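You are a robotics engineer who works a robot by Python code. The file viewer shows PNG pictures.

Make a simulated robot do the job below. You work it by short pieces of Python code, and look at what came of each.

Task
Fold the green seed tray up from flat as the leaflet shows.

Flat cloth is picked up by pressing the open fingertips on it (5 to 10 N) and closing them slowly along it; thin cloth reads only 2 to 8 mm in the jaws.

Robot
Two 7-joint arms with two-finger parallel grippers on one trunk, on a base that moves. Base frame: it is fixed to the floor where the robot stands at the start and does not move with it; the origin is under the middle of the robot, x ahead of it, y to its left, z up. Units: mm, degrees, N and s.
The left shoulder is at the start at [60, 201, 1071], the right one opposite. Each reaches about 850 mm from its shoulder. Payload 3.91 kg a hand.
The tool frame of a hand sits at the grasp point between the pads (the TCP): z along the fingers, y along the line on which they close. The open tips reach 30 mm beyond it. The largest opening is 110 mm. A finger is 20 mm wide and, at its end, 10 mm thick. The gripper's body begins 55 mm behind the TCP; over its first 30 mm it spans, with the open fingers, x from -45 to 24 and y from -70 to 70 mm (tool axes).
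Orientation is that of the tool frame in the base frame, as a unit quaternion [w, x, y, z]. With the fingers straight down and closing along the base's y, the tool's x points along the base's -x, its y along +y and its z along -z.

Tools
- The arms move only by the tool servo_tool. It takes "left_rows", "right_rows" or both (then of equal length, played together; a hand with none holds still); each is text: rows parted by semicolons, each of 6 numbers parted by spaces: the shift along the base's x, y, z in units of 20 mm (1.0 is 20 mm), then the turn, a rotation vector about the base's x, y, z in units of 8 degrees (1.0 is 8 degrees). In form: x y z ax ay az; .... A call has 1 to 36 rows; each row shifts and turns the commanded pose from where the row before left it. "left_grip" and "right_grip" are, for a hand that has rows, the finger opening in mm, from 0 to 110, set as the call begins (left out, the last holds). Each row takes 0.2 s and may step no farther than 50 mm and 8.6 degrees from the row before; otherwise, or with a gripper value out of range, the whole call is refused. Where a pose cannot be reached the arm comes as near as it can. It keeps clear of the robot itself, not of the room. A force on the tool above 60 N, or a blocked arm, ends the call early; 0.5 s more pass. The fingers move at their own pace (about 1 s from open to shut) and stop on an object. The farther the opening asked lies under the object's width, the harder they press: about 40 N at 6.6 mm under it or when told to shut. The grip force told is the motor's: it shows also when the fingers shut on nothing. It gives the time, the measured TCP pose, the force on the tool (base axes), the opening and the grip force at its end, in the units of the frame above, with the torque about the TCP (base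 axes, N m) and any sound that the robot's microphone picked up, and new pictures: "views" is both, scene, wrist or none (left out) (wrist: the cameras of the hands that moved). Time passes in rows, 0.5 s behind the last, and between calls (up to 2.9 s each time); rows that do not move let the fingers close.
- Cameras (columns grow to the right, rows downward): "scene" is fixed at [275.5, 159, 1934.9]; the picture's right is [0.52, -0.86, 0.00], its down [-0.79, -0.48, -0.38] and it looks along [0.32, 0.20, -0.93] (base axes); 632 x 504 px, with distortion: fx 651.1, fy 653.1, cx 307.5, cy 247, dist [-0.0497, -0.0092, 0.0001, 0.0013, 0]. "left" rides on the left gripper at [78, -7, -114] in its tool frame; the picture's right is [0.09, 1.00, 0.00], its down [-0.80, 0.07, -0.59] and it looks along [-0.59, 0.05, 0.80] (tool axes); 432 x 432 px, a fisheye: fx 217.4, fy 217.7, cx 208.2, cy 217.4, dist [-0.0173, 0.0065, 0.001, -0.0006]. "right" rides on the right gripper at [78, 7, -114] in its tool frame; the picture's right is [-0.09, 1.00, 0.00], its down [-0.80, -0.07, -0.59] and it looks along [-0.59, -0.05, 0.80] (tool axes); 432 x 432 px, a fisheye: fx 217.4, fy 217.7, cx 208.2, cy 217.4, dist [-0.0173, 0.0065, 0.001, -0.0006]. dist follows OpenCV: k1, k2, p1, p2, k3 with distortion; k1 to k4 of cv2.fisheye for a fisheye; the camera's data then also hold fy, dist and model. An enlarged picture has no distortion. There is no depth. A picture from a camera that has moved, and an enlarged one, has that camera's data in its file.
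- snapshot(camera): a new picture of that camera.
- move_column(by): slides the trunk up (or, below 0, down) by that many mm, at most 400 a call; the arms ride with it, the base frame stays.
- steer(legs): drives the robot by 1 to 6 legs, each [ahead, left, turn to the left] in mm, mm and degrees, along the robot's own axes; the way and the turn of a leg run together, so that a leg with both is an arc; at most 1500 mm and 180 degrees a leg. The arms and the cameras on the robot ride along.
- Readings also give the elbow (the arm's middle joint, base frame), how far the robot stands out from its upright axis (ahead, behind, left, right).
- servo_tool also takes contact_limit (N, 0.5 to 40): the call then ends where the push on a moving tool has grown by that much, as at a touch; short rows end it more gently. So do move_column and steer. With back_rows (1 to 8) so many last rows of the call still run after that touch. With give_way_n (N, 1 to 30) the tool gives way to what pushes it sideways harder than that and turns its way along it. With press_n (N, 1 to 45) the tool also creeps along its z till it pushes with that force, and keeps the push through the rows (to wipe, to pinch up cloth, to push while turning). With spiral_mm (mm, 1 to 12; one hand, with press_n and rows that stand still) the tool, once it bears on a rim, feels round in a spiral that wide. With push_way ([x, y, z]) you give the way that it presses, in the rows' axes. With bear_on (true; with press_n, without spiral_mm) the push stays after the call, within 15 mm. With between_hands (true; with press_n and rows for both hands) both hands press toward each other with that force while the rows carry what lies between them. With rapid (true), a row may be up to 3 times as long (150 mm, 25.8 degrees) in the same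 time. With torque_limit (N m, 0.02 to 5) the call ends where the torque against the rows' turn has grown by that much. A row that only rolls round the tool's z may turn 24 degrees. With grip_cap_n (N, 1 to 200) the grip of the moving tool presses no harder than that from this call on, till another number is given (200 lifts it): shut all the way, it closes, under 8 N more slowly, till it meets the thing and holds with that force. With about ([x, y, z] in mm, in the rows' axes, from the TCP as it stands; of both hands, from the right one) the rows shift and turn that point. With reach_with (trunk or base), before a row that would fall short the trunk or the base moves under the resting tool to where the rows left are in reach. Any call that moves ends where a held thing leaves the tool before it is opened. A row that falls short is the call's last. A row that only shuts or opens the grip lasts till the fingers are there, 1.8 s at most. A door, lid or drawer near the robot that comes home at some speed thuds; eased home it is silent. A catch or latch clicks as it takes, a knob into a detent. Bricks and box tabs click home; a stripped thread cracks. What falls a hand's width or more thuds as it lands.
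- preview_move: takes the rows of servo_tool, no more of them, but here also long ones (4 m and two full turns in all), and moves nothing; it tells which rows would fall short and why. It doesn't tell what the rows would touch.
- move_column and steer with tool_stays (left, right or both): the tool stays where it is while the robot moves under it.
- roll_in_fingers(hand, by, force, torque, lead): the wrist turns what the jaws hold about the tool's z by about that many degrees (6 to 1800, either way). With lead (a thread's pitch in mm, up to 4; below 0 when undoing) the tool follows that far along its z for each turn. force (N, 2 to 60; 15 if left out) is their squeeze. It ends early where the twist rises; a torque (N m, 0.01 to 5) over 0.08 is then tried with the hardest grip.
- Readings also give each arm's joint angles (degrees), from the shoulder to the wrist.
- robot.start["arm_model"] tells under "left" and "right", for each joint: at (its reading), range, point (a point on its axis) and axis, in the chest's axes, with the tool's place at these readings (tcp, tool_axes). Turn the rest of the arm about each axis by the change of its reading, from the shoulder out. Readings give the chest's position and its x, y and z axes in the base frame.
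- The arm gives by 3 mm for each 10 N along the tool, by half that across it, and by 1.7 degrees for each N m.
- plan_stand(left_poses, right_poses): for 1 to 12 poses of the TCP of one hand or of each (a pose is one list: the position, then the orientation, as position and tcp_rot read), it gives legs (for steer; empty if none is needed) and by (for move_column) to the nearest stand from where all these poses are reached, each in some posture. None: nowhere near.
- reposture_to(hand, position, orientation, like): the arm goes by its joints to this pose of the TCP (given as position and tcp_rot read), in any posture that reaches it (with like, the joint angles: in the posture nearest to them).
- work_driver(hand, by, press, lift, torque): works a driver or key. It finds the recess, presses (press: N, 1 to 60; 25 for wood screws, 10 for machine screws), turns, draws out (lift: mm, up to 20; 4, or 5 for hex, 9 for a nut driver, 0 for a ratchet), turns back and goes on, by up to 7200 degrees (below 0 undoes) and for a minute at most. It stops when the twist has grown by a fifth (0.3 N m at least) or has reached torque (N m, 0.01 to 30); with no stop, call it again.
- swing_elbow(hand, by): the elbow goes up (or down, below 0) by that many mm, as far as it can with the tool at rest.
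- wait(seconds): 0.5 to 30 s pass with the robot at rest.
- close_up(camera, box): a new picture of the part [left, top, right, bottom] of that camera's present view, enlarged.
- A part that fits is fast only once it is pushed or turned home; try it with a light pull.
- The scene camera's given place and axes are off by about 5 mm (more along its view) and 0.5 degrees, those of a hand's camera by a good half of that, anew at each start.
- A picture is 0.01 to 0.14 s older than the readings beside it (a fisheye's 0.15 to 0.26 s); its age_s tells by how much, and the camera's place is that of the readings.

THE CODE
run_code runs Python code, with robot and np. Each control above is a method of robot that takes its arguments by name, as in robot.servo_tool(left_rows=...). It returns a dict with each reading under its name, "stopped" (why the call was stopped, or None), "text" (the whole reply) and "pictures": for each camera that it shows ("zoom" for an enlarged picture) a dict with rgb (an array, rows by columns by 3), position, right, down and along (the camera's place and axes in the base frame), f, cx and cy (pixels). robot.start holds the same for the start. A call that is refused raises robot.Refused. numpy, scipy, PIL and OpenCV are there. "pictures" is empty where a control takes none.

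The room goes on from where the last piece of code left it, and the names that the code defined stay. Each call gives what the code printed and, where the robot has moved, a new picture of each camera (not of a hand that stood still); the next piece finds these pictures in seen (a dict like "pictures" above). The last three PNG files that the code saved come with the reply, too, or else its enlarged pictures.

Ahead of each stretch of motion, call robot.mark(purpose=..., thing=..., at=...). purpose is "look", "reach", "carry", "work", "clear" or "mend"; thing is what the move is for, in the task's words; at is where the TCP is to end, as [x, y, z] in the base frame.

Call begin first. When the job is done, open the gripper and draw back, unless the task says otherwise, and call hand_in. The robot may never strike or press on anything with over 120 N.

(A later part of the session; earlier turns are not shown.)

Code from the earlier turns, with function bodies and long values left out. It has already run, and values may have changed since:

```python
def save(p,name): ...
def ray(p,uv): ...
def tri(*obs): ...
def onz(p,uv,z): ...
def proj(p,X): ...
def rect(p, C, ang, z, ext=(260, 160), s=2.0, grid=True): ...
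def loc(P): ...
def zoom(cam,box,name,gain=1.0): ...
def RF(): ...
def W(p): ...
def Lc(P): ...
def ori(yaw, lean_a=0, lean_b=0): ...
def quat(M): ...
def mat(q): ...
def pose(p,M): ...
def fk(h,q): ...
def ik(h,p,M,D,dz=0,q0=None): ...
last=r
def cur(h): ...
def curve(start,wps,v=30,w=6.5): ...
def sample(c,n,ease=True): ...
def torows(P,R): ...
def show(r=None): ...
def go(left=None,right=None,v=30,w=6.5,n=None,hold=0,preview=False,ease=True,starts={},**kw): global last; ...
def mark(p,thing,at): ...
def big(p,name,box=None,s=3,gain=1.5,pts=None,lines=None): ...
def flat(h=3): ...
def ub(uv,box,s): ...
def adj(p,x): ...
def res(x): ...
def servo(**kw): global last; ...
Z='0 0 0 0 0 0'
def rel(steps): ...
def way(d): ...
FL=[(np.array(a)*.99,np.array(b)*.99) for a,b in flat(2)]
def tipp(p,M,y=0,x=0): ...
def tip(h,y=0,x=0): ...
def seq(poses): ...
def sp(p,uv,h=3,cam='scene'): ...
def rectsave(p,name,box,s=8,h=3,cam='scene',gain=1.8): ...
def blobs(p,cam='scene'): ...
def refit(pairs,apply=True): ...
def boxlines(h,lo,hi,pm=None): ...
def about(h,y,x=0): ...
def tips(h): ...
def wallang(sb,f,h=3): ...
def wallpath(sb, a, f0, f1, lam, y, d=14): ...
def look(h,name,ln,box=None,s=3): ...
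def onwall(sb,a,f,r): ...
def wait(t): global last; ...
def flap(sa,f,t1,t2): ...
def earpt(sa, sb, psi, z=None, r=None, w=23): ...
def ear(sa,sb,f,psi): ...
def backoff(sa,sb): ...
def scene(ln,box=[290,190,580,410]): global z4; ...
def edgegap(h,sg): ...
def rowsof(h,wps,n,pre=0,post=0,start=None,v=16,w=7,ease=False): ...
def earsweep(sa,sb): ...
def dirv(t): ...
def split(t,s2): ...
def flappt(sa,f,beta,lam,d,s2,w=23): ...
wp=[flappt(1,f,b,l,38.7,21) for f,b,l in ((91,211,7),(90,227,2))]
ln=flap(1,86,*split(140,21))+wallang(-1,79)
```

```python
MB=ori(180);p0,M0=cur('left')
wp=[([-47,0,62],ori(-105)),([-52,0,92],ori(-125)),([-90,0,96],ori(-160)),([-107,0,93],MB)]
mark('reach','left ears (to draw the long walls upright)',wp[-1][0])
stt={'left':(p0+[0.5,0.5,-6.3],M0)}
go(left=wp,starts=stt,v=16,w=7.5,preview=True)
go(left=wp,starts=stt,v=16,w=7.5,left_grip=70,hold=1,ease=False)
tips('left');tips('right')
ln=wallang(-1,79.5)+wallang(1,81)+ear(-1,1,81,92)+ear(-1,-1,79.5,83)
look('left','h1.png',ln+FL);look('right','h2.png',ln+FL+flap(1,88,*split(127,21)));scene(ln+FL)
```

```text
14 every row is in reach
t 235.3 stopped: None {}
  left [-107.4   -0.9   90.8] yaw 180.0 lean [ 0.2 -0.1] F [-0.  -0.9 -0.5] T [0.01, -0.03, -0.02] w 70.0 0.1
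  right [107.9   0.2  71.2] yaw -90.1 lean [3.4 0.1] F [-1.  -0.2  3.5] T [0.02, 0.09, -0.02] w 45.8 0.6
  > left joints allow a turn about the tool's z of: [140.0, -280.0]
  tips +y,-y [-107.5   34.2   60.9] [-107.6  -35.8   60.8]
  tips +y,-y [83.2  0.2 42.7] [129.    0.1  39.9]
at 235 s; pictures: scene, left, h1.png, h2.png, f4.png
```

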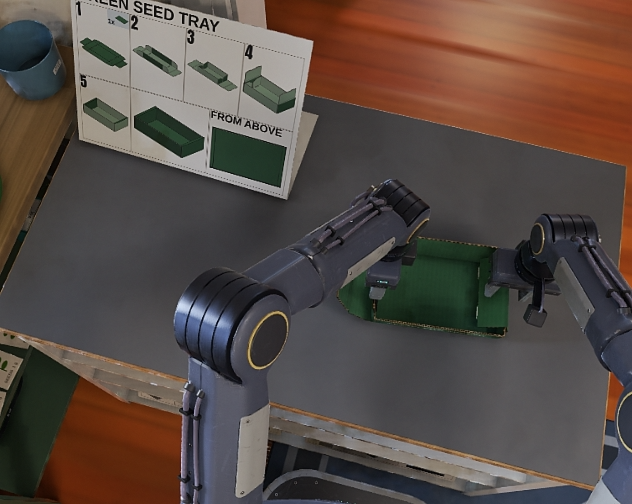

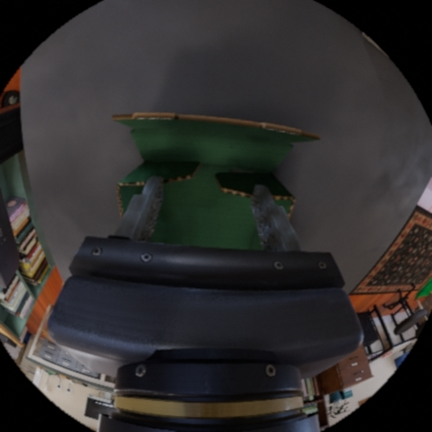

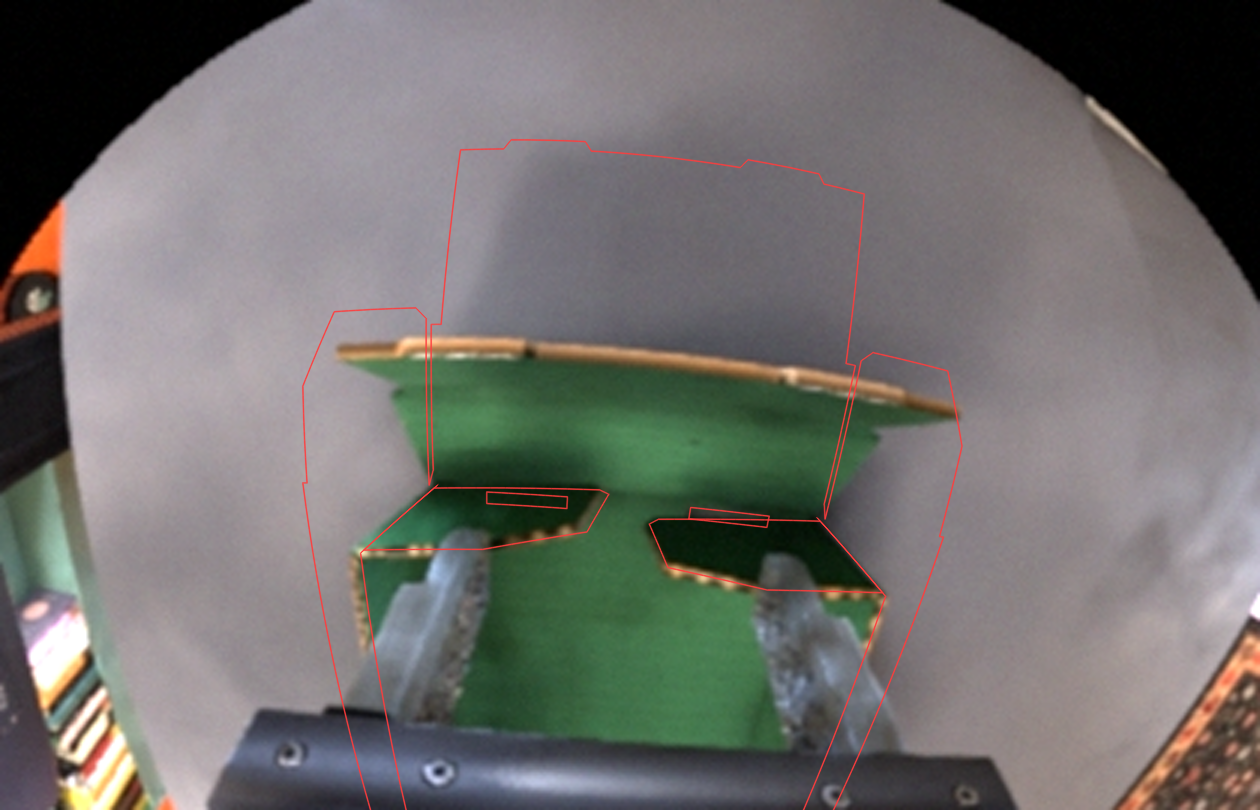

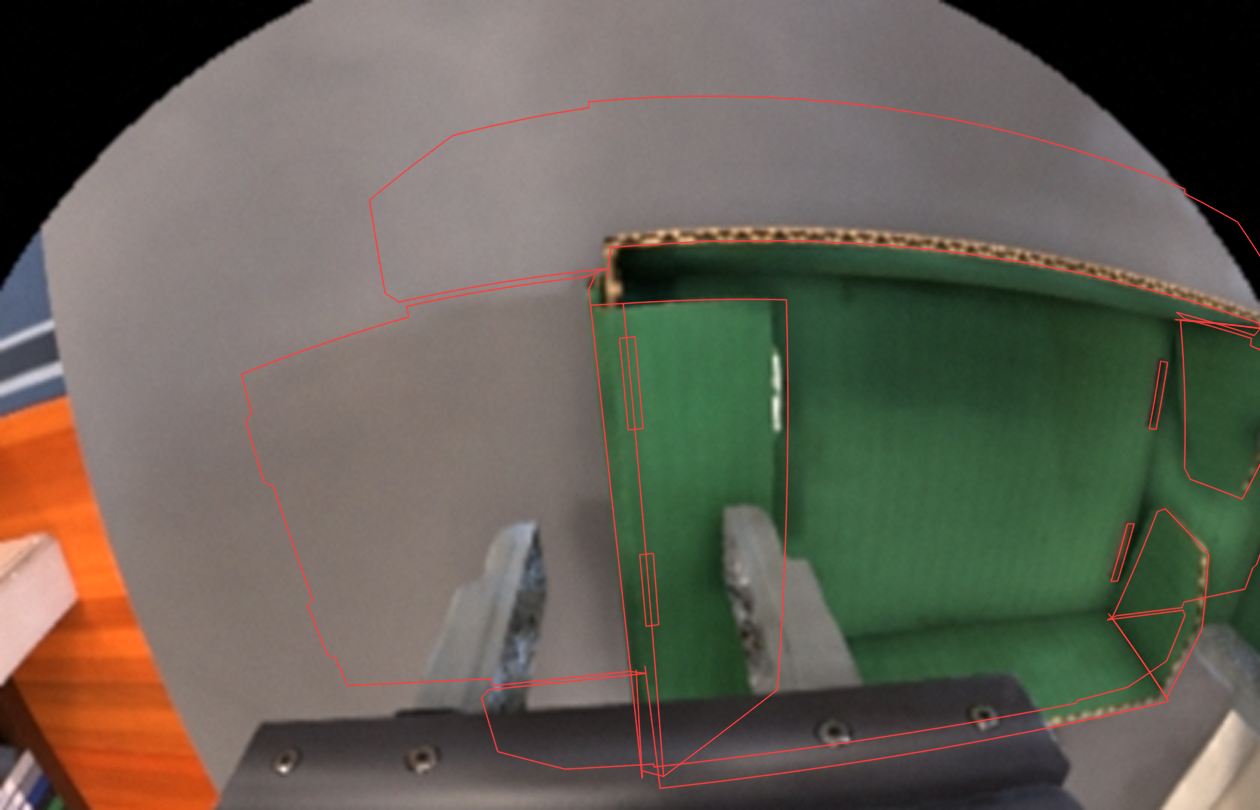

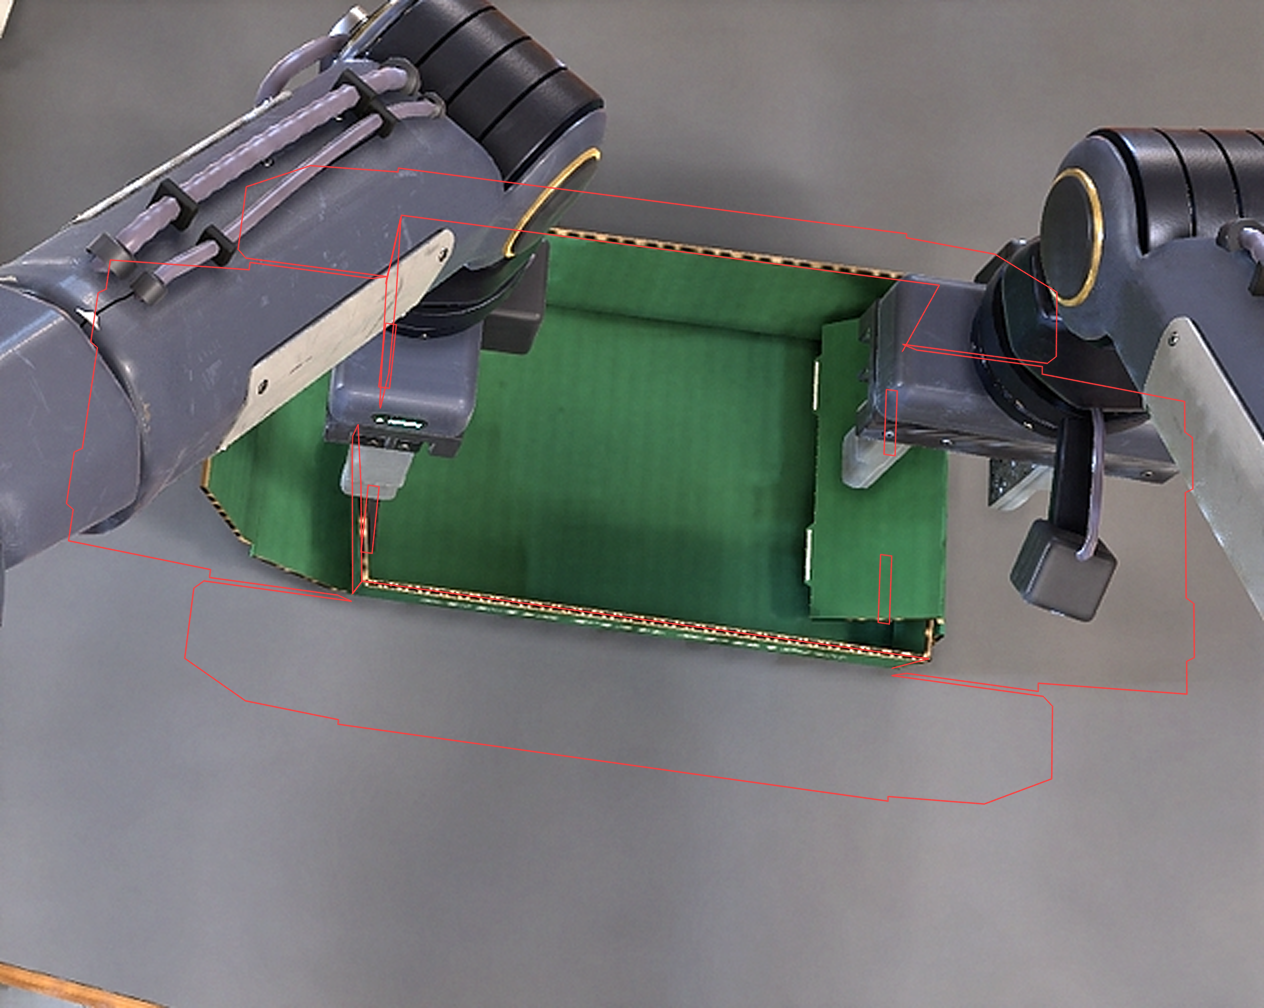

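```python
mark('work','long walls (draw upright by the left ears)',[-107,0,80])
servo(left_rows=rel([[0,0.5,-3]]+[[0,0,-2.5]]*4),contact_limit=3);tips('left')
servo(left_rows='; '.join([Z]*2),press_n=13,push_way=[0,0,-1]);tips('left')
look('left','h2.png',ln,[90,100,340,260],4)
servo(left_rows=rel([[0,0.3,-2.5],[0,0.3,-2.5],[0,0,0],[0,0,0]]),left_grip=54.5);tips('left')
ln=wallang(-1,89)+wallang(1,89)+ear(-1,1,89,92)+ear(-1,-1,89,83)
look('left','h1.png',ln,[90,100,340,260],4);scene(ln+FL)
```

```text
t 236.4 stopped: stopped in row 3 (left hand): the force on the tool changed by as much as was asked; the commanded pose now lies on the row's line, as far along as the tool got {}
  left [-107.9   -0.7   86.8] yaw -179.8 lean [ 0.2 -0.1] F [-0.3  0.   0.8] T [-0.01, -0.02, -0.01] w 70.0 0.1
  right [106.9  -0.   71.1] yaw -89.9 lean [3.6 0.1] F [-1.1  0.9  2.1] T [0.01, 0.06, -0.03] w 45.8 0.6
  > left joints allow a turn about the tool's z of: [140.0, -280.0]
  > stopped in row 3 (left hand): the force on the tool changed by as much as was asked; the commanded pose now lies on the row's line, as far along as the tool got
  tips +y,-y [-108.1   34.4   56.9] [-107.9  -35.6   56.8]
t 237.0 stopped: None {}
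  left [-105.2   -0.5   85.4] yaw 180.0 lean [ 0.1 -0.3] F [-1.8  0.9 14.9] T [-0.12, 0.01, -0.09] w 69.2 0.0
  right [107.5  -0.8  73.8] yaw -89.9 lean [3.6 0.1] F [-0.7  0.8  2.3] T [0.08, 0.07, -0.01] w 45.8 0.2
  > left joints allow a turn about the tool's z of: [140.0, -280.0]
  tips +y,-y [-105.2   34.3   55.6] [-105.3  -34.9   55.2]
t 237.9 stopped: None {}
  left [-106.8    0.1   81.2] yaw 179.8 lean [-0.1 -0.5] F [ 0.1 -0.6 15.2] T [-0.15, -0.0, -0.03] w 53.3 0.1
  right [109.4  -1.7  71.6] yaw -89.9 lean [3.6 0.1] F [-0.2 -0.1  1.5] T [0.0, 0.06, -0.02] w 45.7 0.2
  > left joints allow a turn about the tool's z of: [140.0, -280.0]
  tips +y,-y [-106.7   27.    51.5] [-106.9  -26.3   51. ]
at 238 s; pictures: scene, left, h2.png, h1.png, f4.png
```

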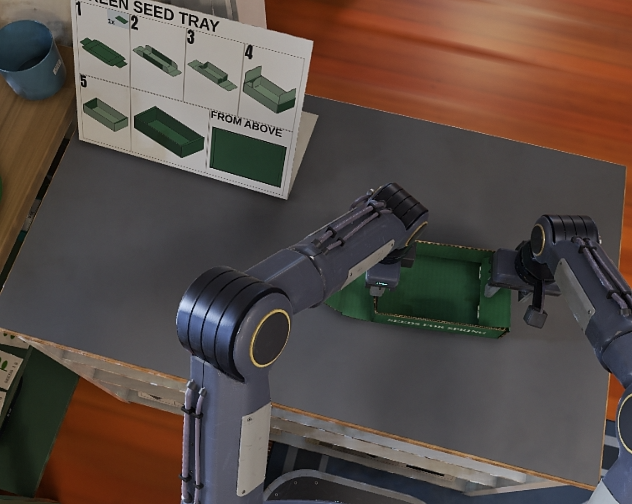

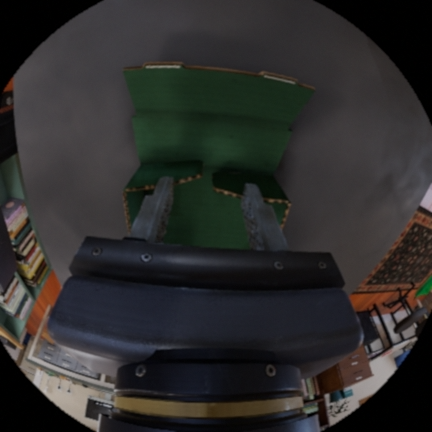

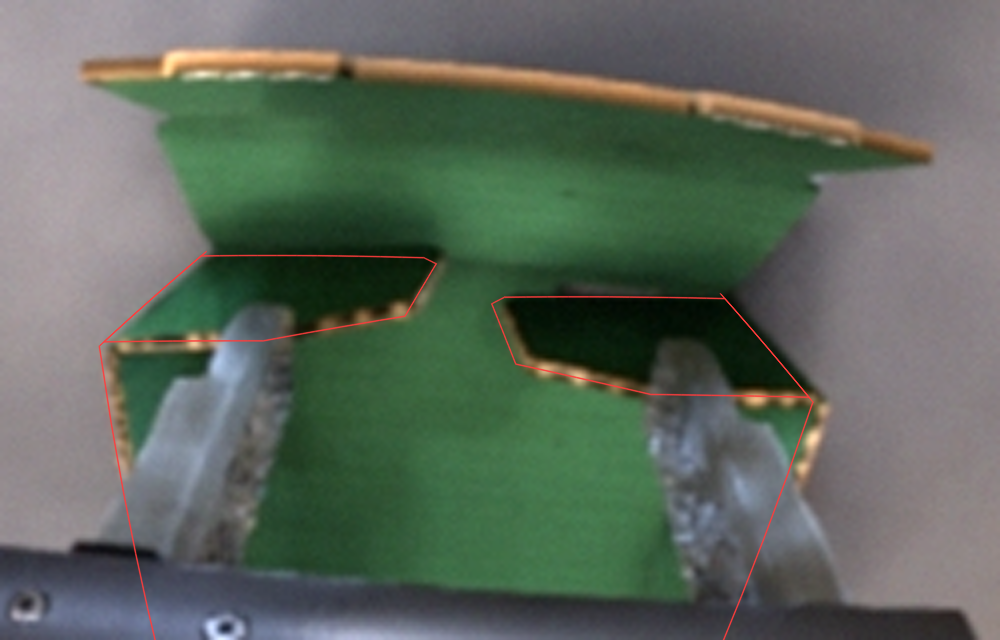

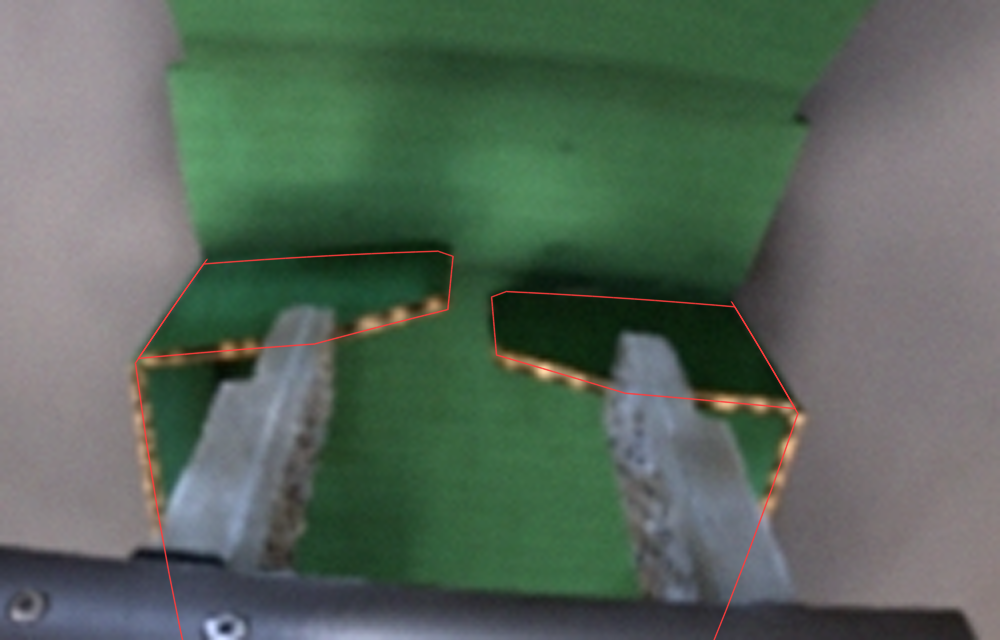

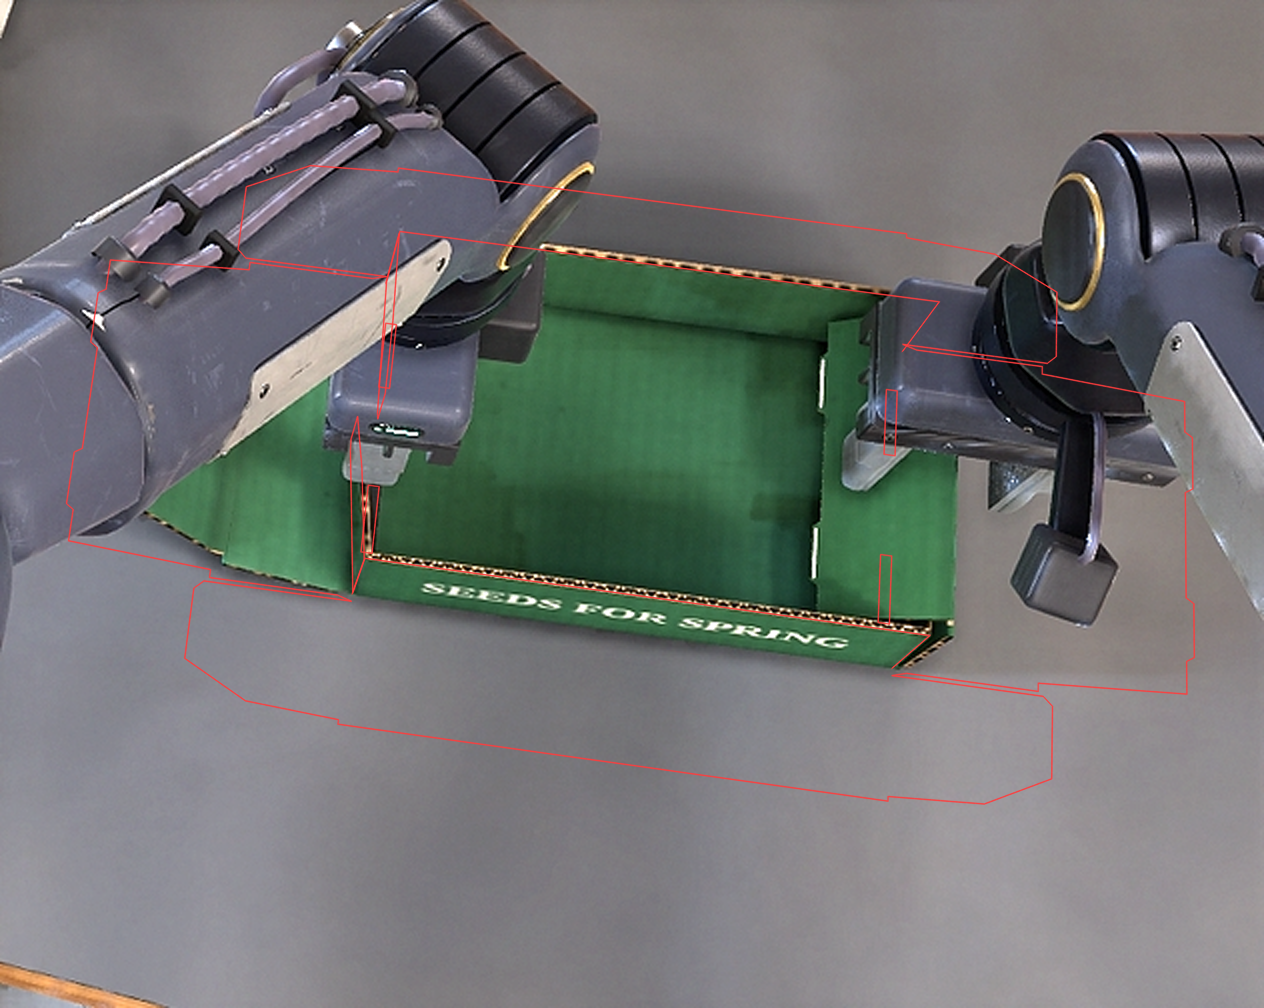

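```python
mark('work','right inner wall (press out against the ears)',[105,0,54])
servo(right_rows=rel([[0,0.2,-3,0,-1.2,0]]*3),about=about('right',23),contact_limit=10);tips('right')
if last['stopped'] is None:
    servo(right_rows=rel([[0,0,-2],[0,0,-3],[0,0,-3],[0,0,-2],[0,0,0]]),right_grip=28);tips('right')
ln=flap(1,82,*split(165,21))+wallang(-1,89)
look('right','h2.png',ln+FL);p=zoom('right',[165,60,265,160],'h1.png',2.0);scene(ln+FL,[430,220,560,350])
```

```text
t 238.8 stopped: None {}
  left [-106.8    0.1   81.2] yaw 179.8 lean [-0.1 -0.5] F [-0.1 -0.2 13.6] T [-0.23, 0.05, 0.0] w 53.6 0.0
  right [105.8   0.1  65.4] yaw -90.1 lean [0.  0.1] F [ 0.1 -0.7  2.3] T [-0.07, 0.11, 0.06] w 46.3 0.6
  > right joints allow a turn about the tool's z of: [200.0, -210.0]
  tips +y,-y [82.6  0.1 35.4] [128.9   0.   35.4]
t 239.9 stopped: None {}
  left [-106.7    0.1   81.1] yaw 180.0 lean [-0.3 -0.4] F [ 0.2 -1.6 14.6] T [-0.19, 0.01, -0.02] w 53.6 0.1
  right [105.2  -0.6  54.9] yaw -89.9 lean [ 0.2 -0. ] F [-3.2 -0.1  4.1] T [0.0, 0.18, 0.0] w 28.4 1.0
  > right joints allow a turn about the tool's z of: [200.0, -210.0]
  tips +y,-y [90.9 -0.6 25. ] [119.3  -0.6  24.9]
at 240 s; pictures: scene, right, h2.png, h1.png, f4.png
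```

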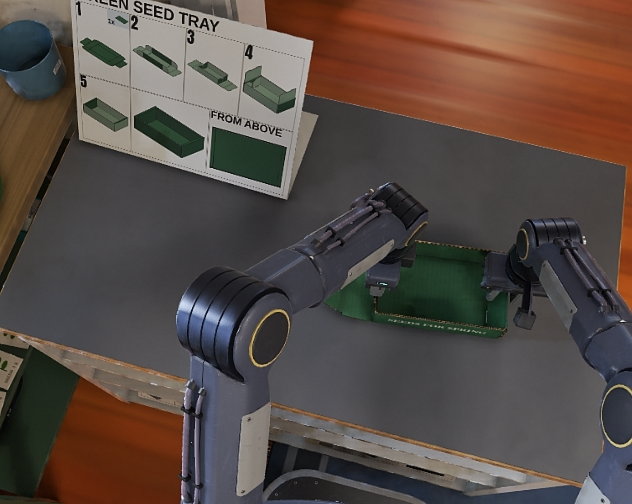

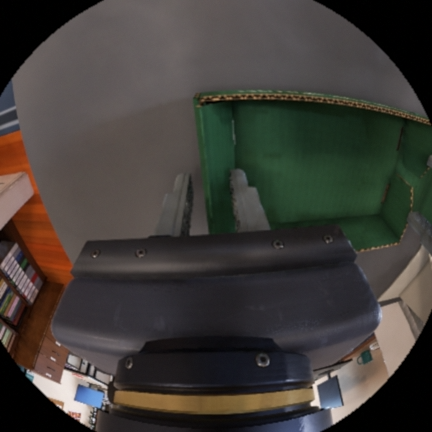

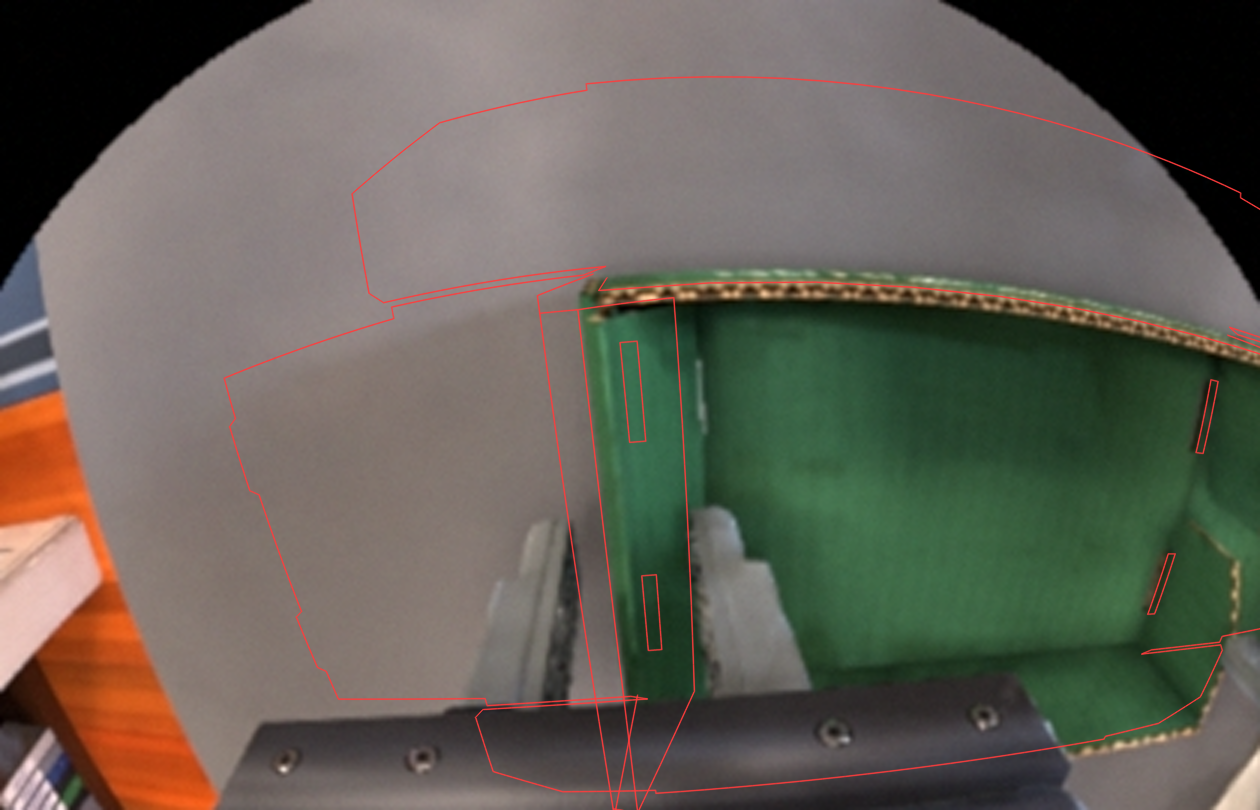

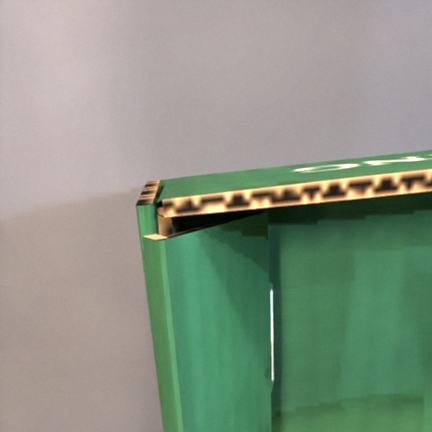

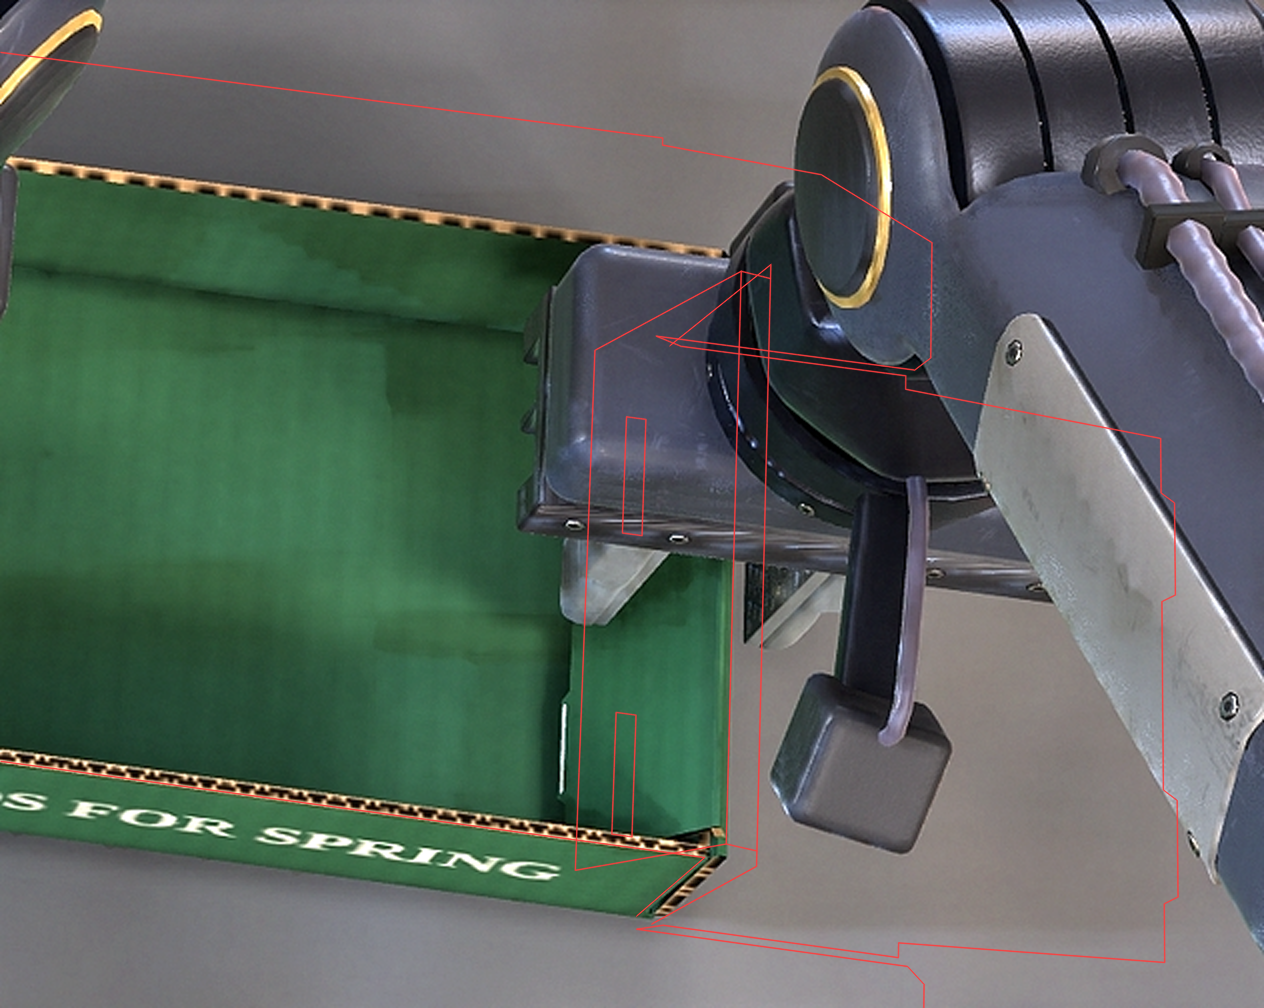

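```python
servo(right_rows=rel([[0,0,1],[0,0,0.8],[0,0,0.4],[0,0,0],[0,0,0],[0,0,0]]),right_grip=0,grip_cap_n=25);tips('right')
ln=flap(1,90,90,90)+wallang(-1,89)
look('right','h2.png',ln+FL);p=zoom('right',[165,70,255,160],'h1.png',2.0);scene(ln+FL,[430,220,560,350])
```

```text
t 241.5 stopped: None {}
  left [-105.5    0.5   79.5] yaw -180.0 lean [-0.4 -0.6] F [ 1.9  1.  13.7] T [-0.21, -0.07, 0.07] w 53.8 0.1
  right [104.7  -0.4  55.6] yaw -89.8 lean [0.2 0.2] F [-4.2 -1.  -0.5] T [-0.03, 0.09, -0.1] w 15.3 22.4
  > right joints allow a turn about the tool's z of: [200.0, -210.0]
  tips +y,-y [97.  -0.5 25.7] [112.3  -0.5  25.6]
at 242 s; pictures: scene, right, h2.png, h1.png, f4.png
```

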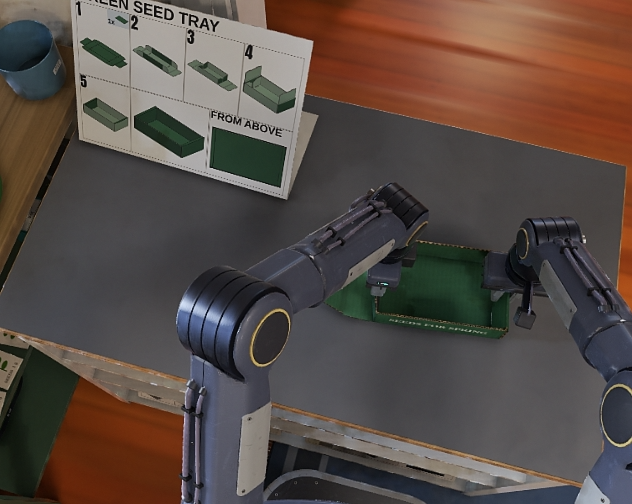

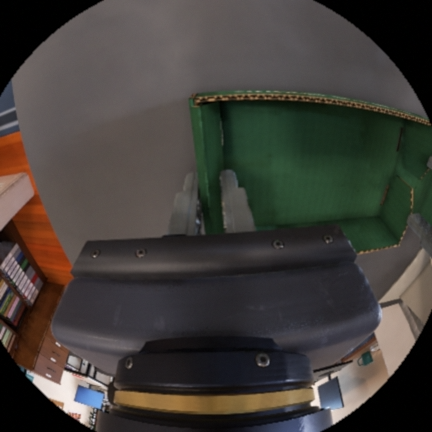

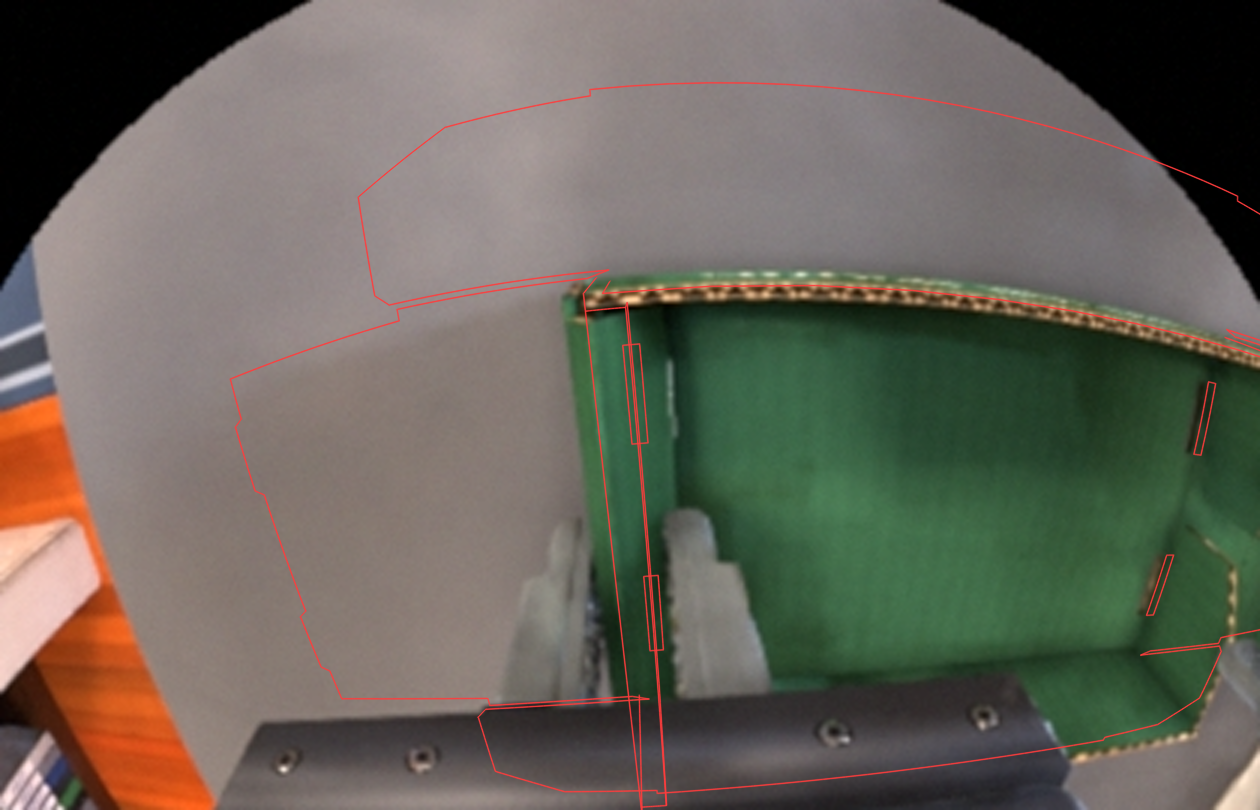

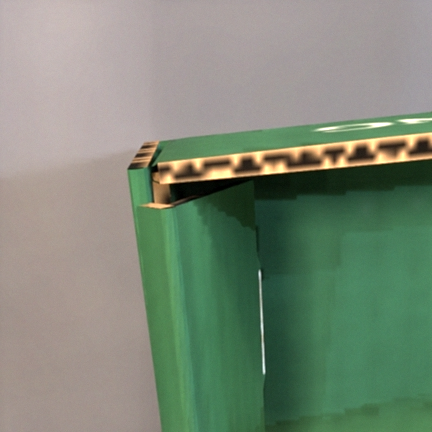

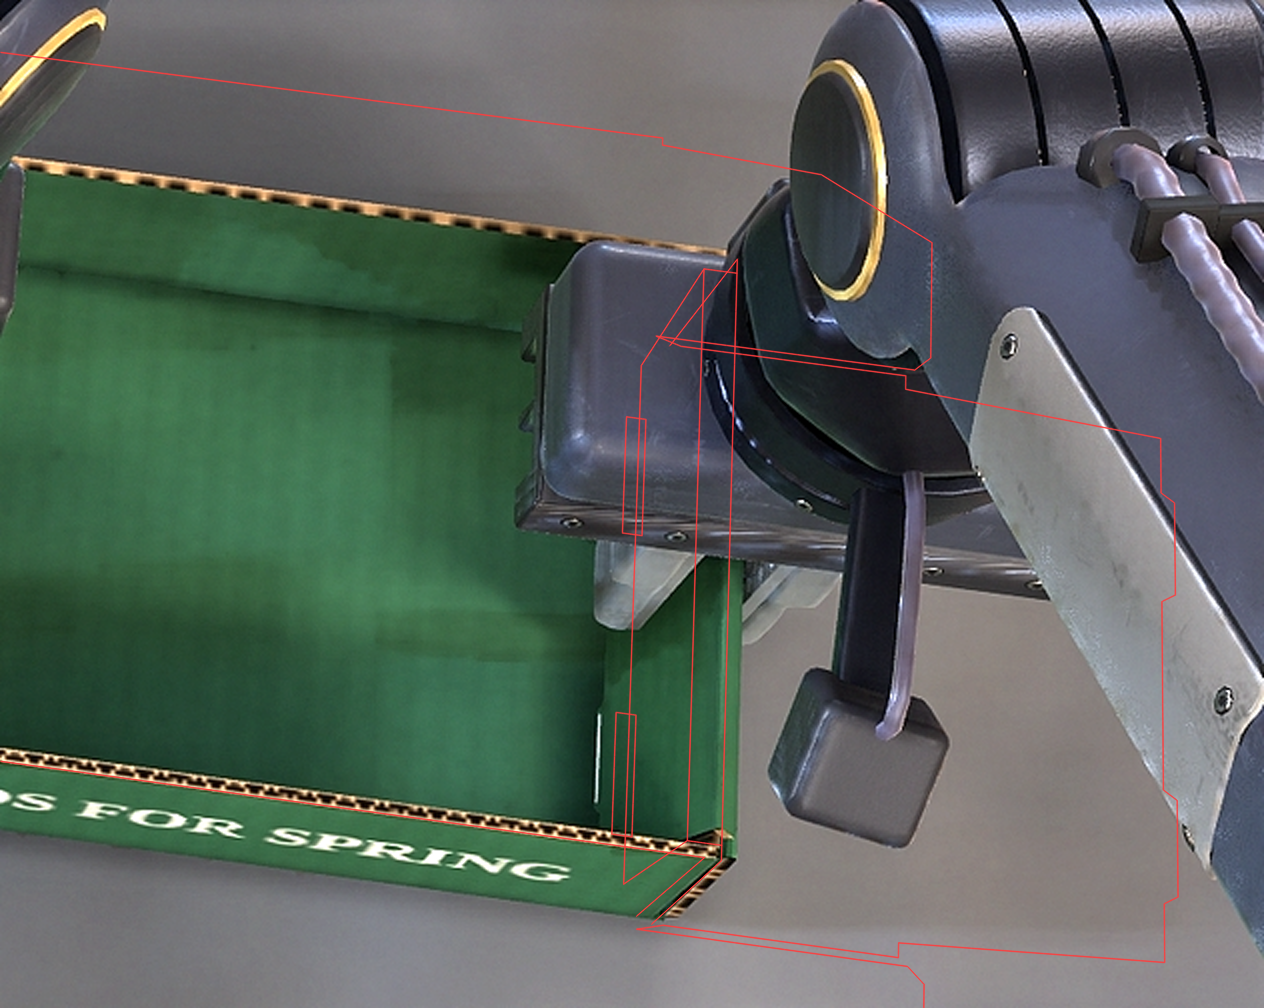

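```python
servo(right_rows=rel([[0,0,0]]*4),right_grip=0,grip_cap_n=200);tips('right')
p=zoom('right',[165,70,255,160],'h1.png',2.0);scene(ln+FL,[430,220,560,350])
```

```text
t 245.3 stopped: None {}
  left [-105.6    0.5   79.4] yaw -179.8 lean [-0.3 -0.5] F [ 2.4  0.5 14.1] T [-0.23, -0.05, 0.07] w 53.4 0.1
  right [107.4   0.4  56.2] yaw -90.1 lean [-0.3  0.2] F [ 1.6 -1.3  0.8] T [-0.04, -0.1, 0.0] w 8.4 39.7
  > right joints allow a turn about the tool's z of: [200.0, -210.0]
  tips +y,-y [103.4   0.3  26.2] [111.8   0.3  26.3]
at 245 s; pictures: scene, right, h1.png, f4.png
```

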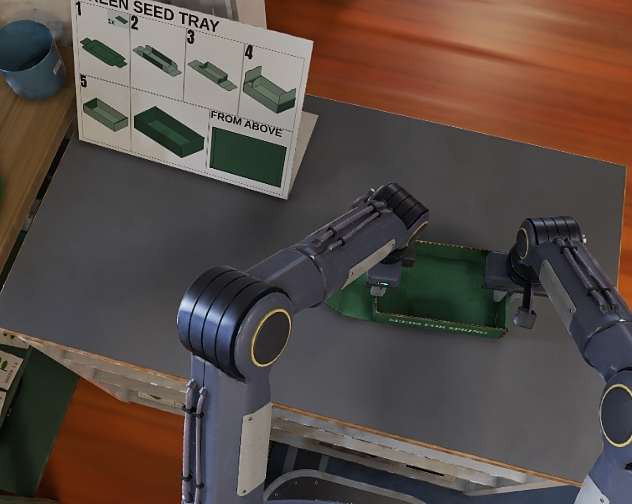

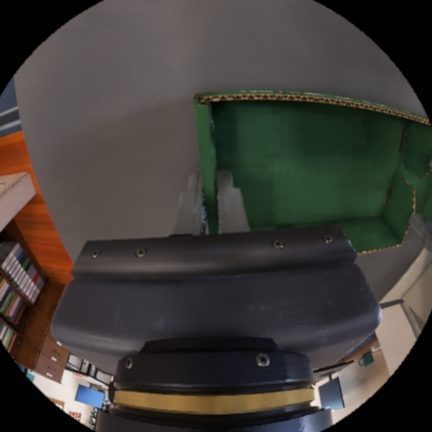

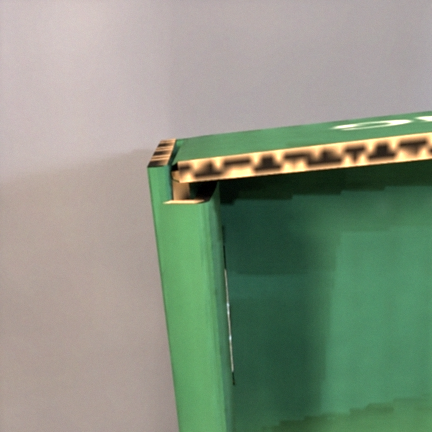

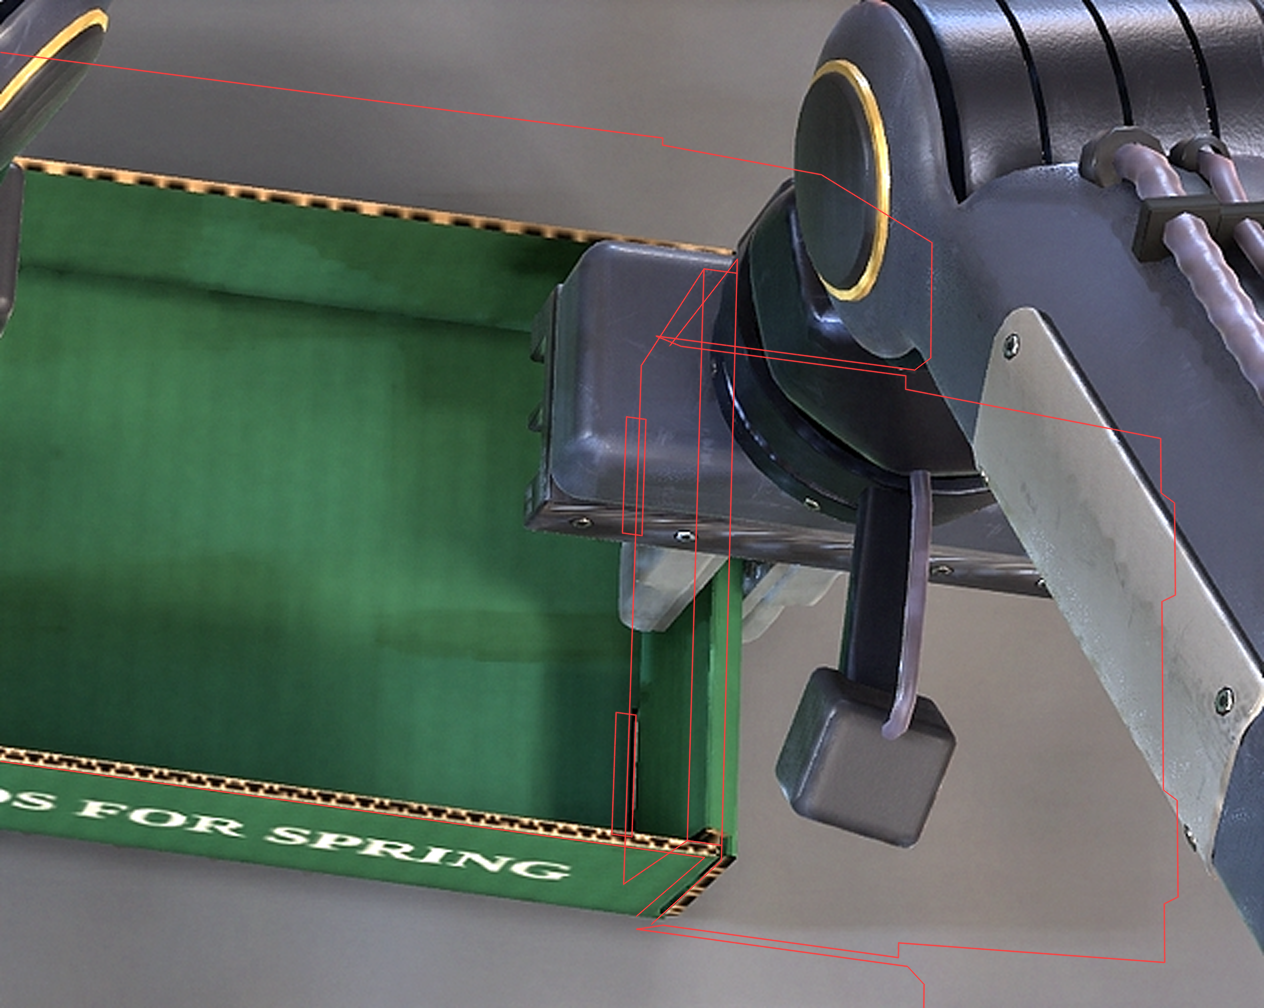

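```python
mark('work','right inner wall (press the tabs into the slots)',[107,0,52])
servo(right_rows=rel([[0,0,0]]*2),right_grip=0,grip_cap_n=11);tips('right')
servo(right_rows=rel([[0,0,-1.5]]*6+[[0,0,0]]*2));tips('right')
print(last['text'])
p=zoom('right',[165,70,255,160],'h1.png',2.0);scene([],[460,280,540,350])
```

```text
t 246.3 stopped: None {}
  left [-105.7    0.5   79.4] yaw -179.8 lean [-0.3 -0.5] F [ 1.1  0.7 13.3] T [-0.2, -0.06, 0.11] w 53.4 0.0
  right [107.3   0.6  56.2] yaw -90.1 lean [-0.1  0.2] F [ 1.3 -0.7  0.9] T [-0.09, -0.03, 0.0] w 8.7 12.4
  > right joints allow a turn about the tool's z of: [200.0, -210.0]
  tips +y,-y [103.    0.4  26.2] [111.7   0.4  26.2]
t 248.2 stopped: None {}
  left [-105.5    0.5   79.4] yaw -179.8 lean [-0.3 -0.5] F [ 2.6  1.4 12.9] T [-0.22, -0.04, 0.1] w 53.4 0.0
  right [107.7  -0.   54.4] yaw -90.1 lean [-0.2  0. ] F [ 3.6 -3.  16.9] T [-0.03, -0.06, 0.0] w 8.7 12.4
  > right joints allow a turn about the tool's z of: [200.0, -210.0]
  tips +y,-y [103.5  -0.1  24.4] [112.2  -0.1  24.5]
time: 248.2
left_position: [654.1, 245.3, 939.2]
left_tcp_rot: [0.005, 0.552, 0.834, 0.002]
left_ft_force: [2.3, -1.9, 12.9]
left_mean force: [2.49, -1.44, 13.42]
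left_ft_torque: [-0.12, 0.19, 0.1]
left_gripper_width: 53.4
left_gripper_force: 0.0
left_joint angles: [-11.4, 49.3, 4.6, 80.6, -26.5, 58.9, -53.2]
left_elbow: [410.6, 316.0, 1293.4]
right_position: [736.2, 48.6, 914.2]
right_tcp_rot: [0.0, -0.197, 0.98, -0.002]
right_ft_force: [-1.4, -4.5, 16.9]
right_mean force: [-0.32, -4.52, 16.86]
right_ft_torque: [-0.07, 0.0, 0.0]
right_gripper_width: 8.7
right_gripper_force: 12.4
right_joint angles: [-16.9, 53.7, -11.5, 76.1, -12.8, 56.0, 11.2]
right_elbow: [543.6, -87.8, 1288.7]
right joints allow a turn about the tool's z of: [200.0, -210.0]
trunk travel left (down, up): [-515.0, 75.0]
robot x, y, heading: [179.8, 13.0, 16.2]
stands out: [594.0, 292.0, 297.0, 290.0]
chest position: [162.4, 3.1, 1073.5]
chest axes: [[0.9587, 0.2838, 0.019], [-0.2838, 0.9589, 0.0005], [-0.0181, -0.0059, 0.9998]]
at 248 s; pictures: scene, h1.png, f4.png
```

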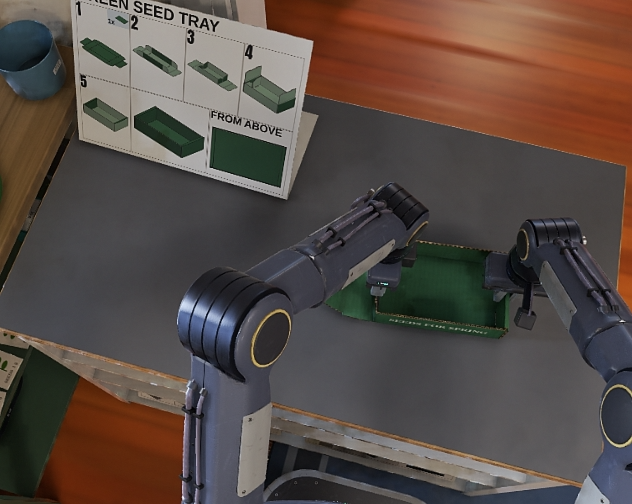

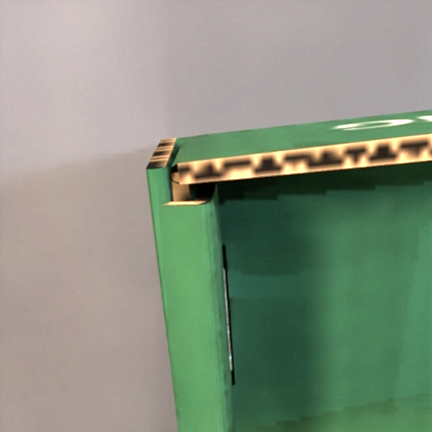

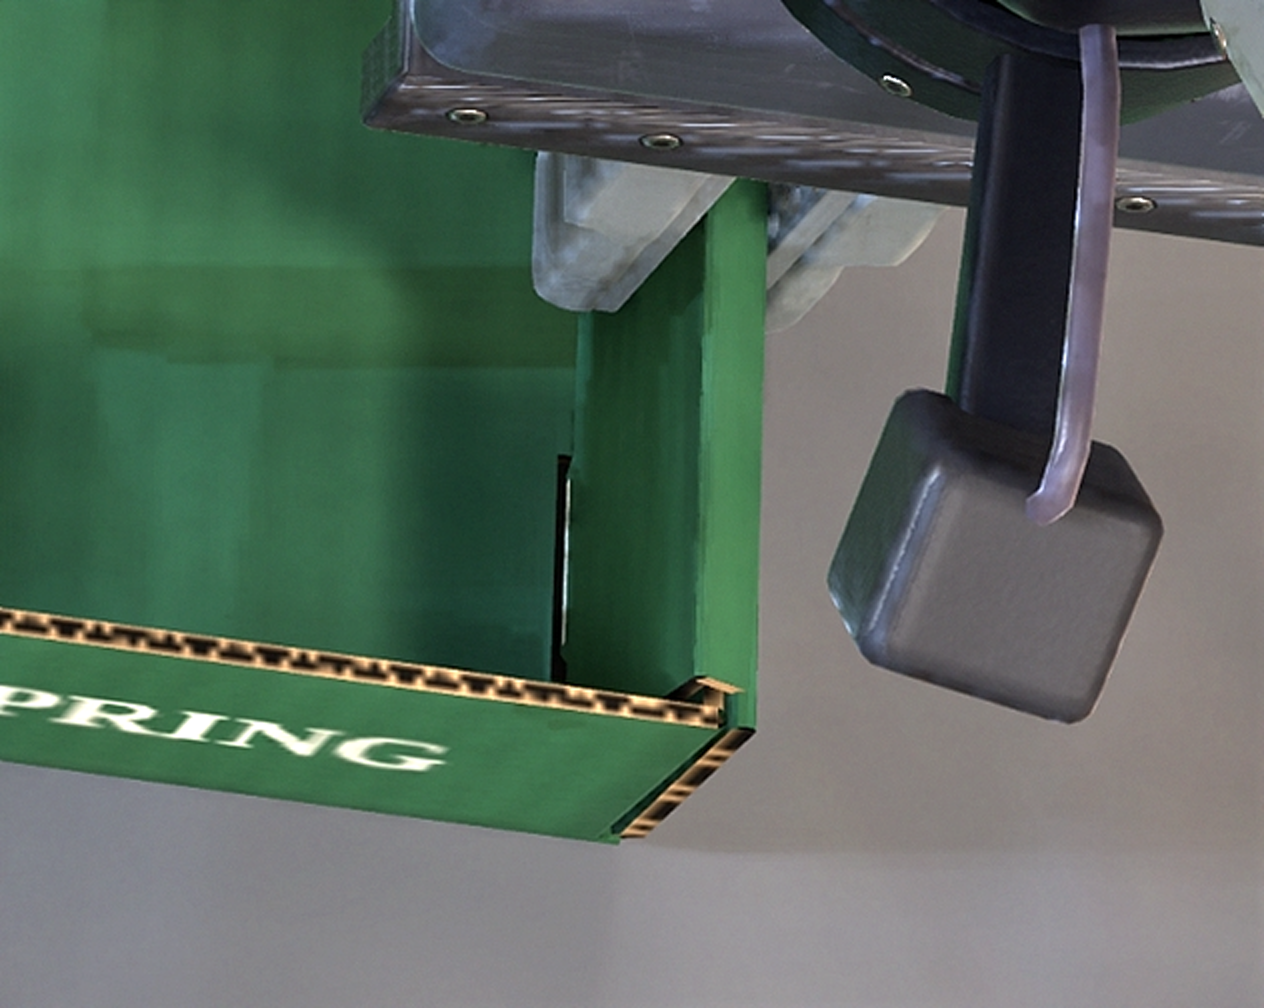

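```python
servo(right_rows=rel([[0,0,0]]*4),right_grip=0,grip_cap_n=3);tips('right')
p=zoom('right',[165,70,255,160],'h1.png',2.0);scene([],[460,280,540,350])
```

```text
t 249.1 stopped: None {}
  left [-105.6    0.5   79.4] yaw -179.8 lean [-0.3 -0.3] F [ 2.6 -0.5 13.8] T [-0.2, -0.04, 0.09] w 53.4 0.1
  right [107.4   0.1  51.8] yaw -89.9 lean [-0.3 -0.2] F [2.8 0.7 6.2] T [-0.02, -0.0, 0.02] w 9.6 4.8
  > right joints allow a turn about the tool's z of: [200.0, -210.0]
  tips +y,-y [102.8   0.2  21.8] [112.4   0.2  21.9]
at 249 s; pictures: scene, right, h1.png, f4.png
```

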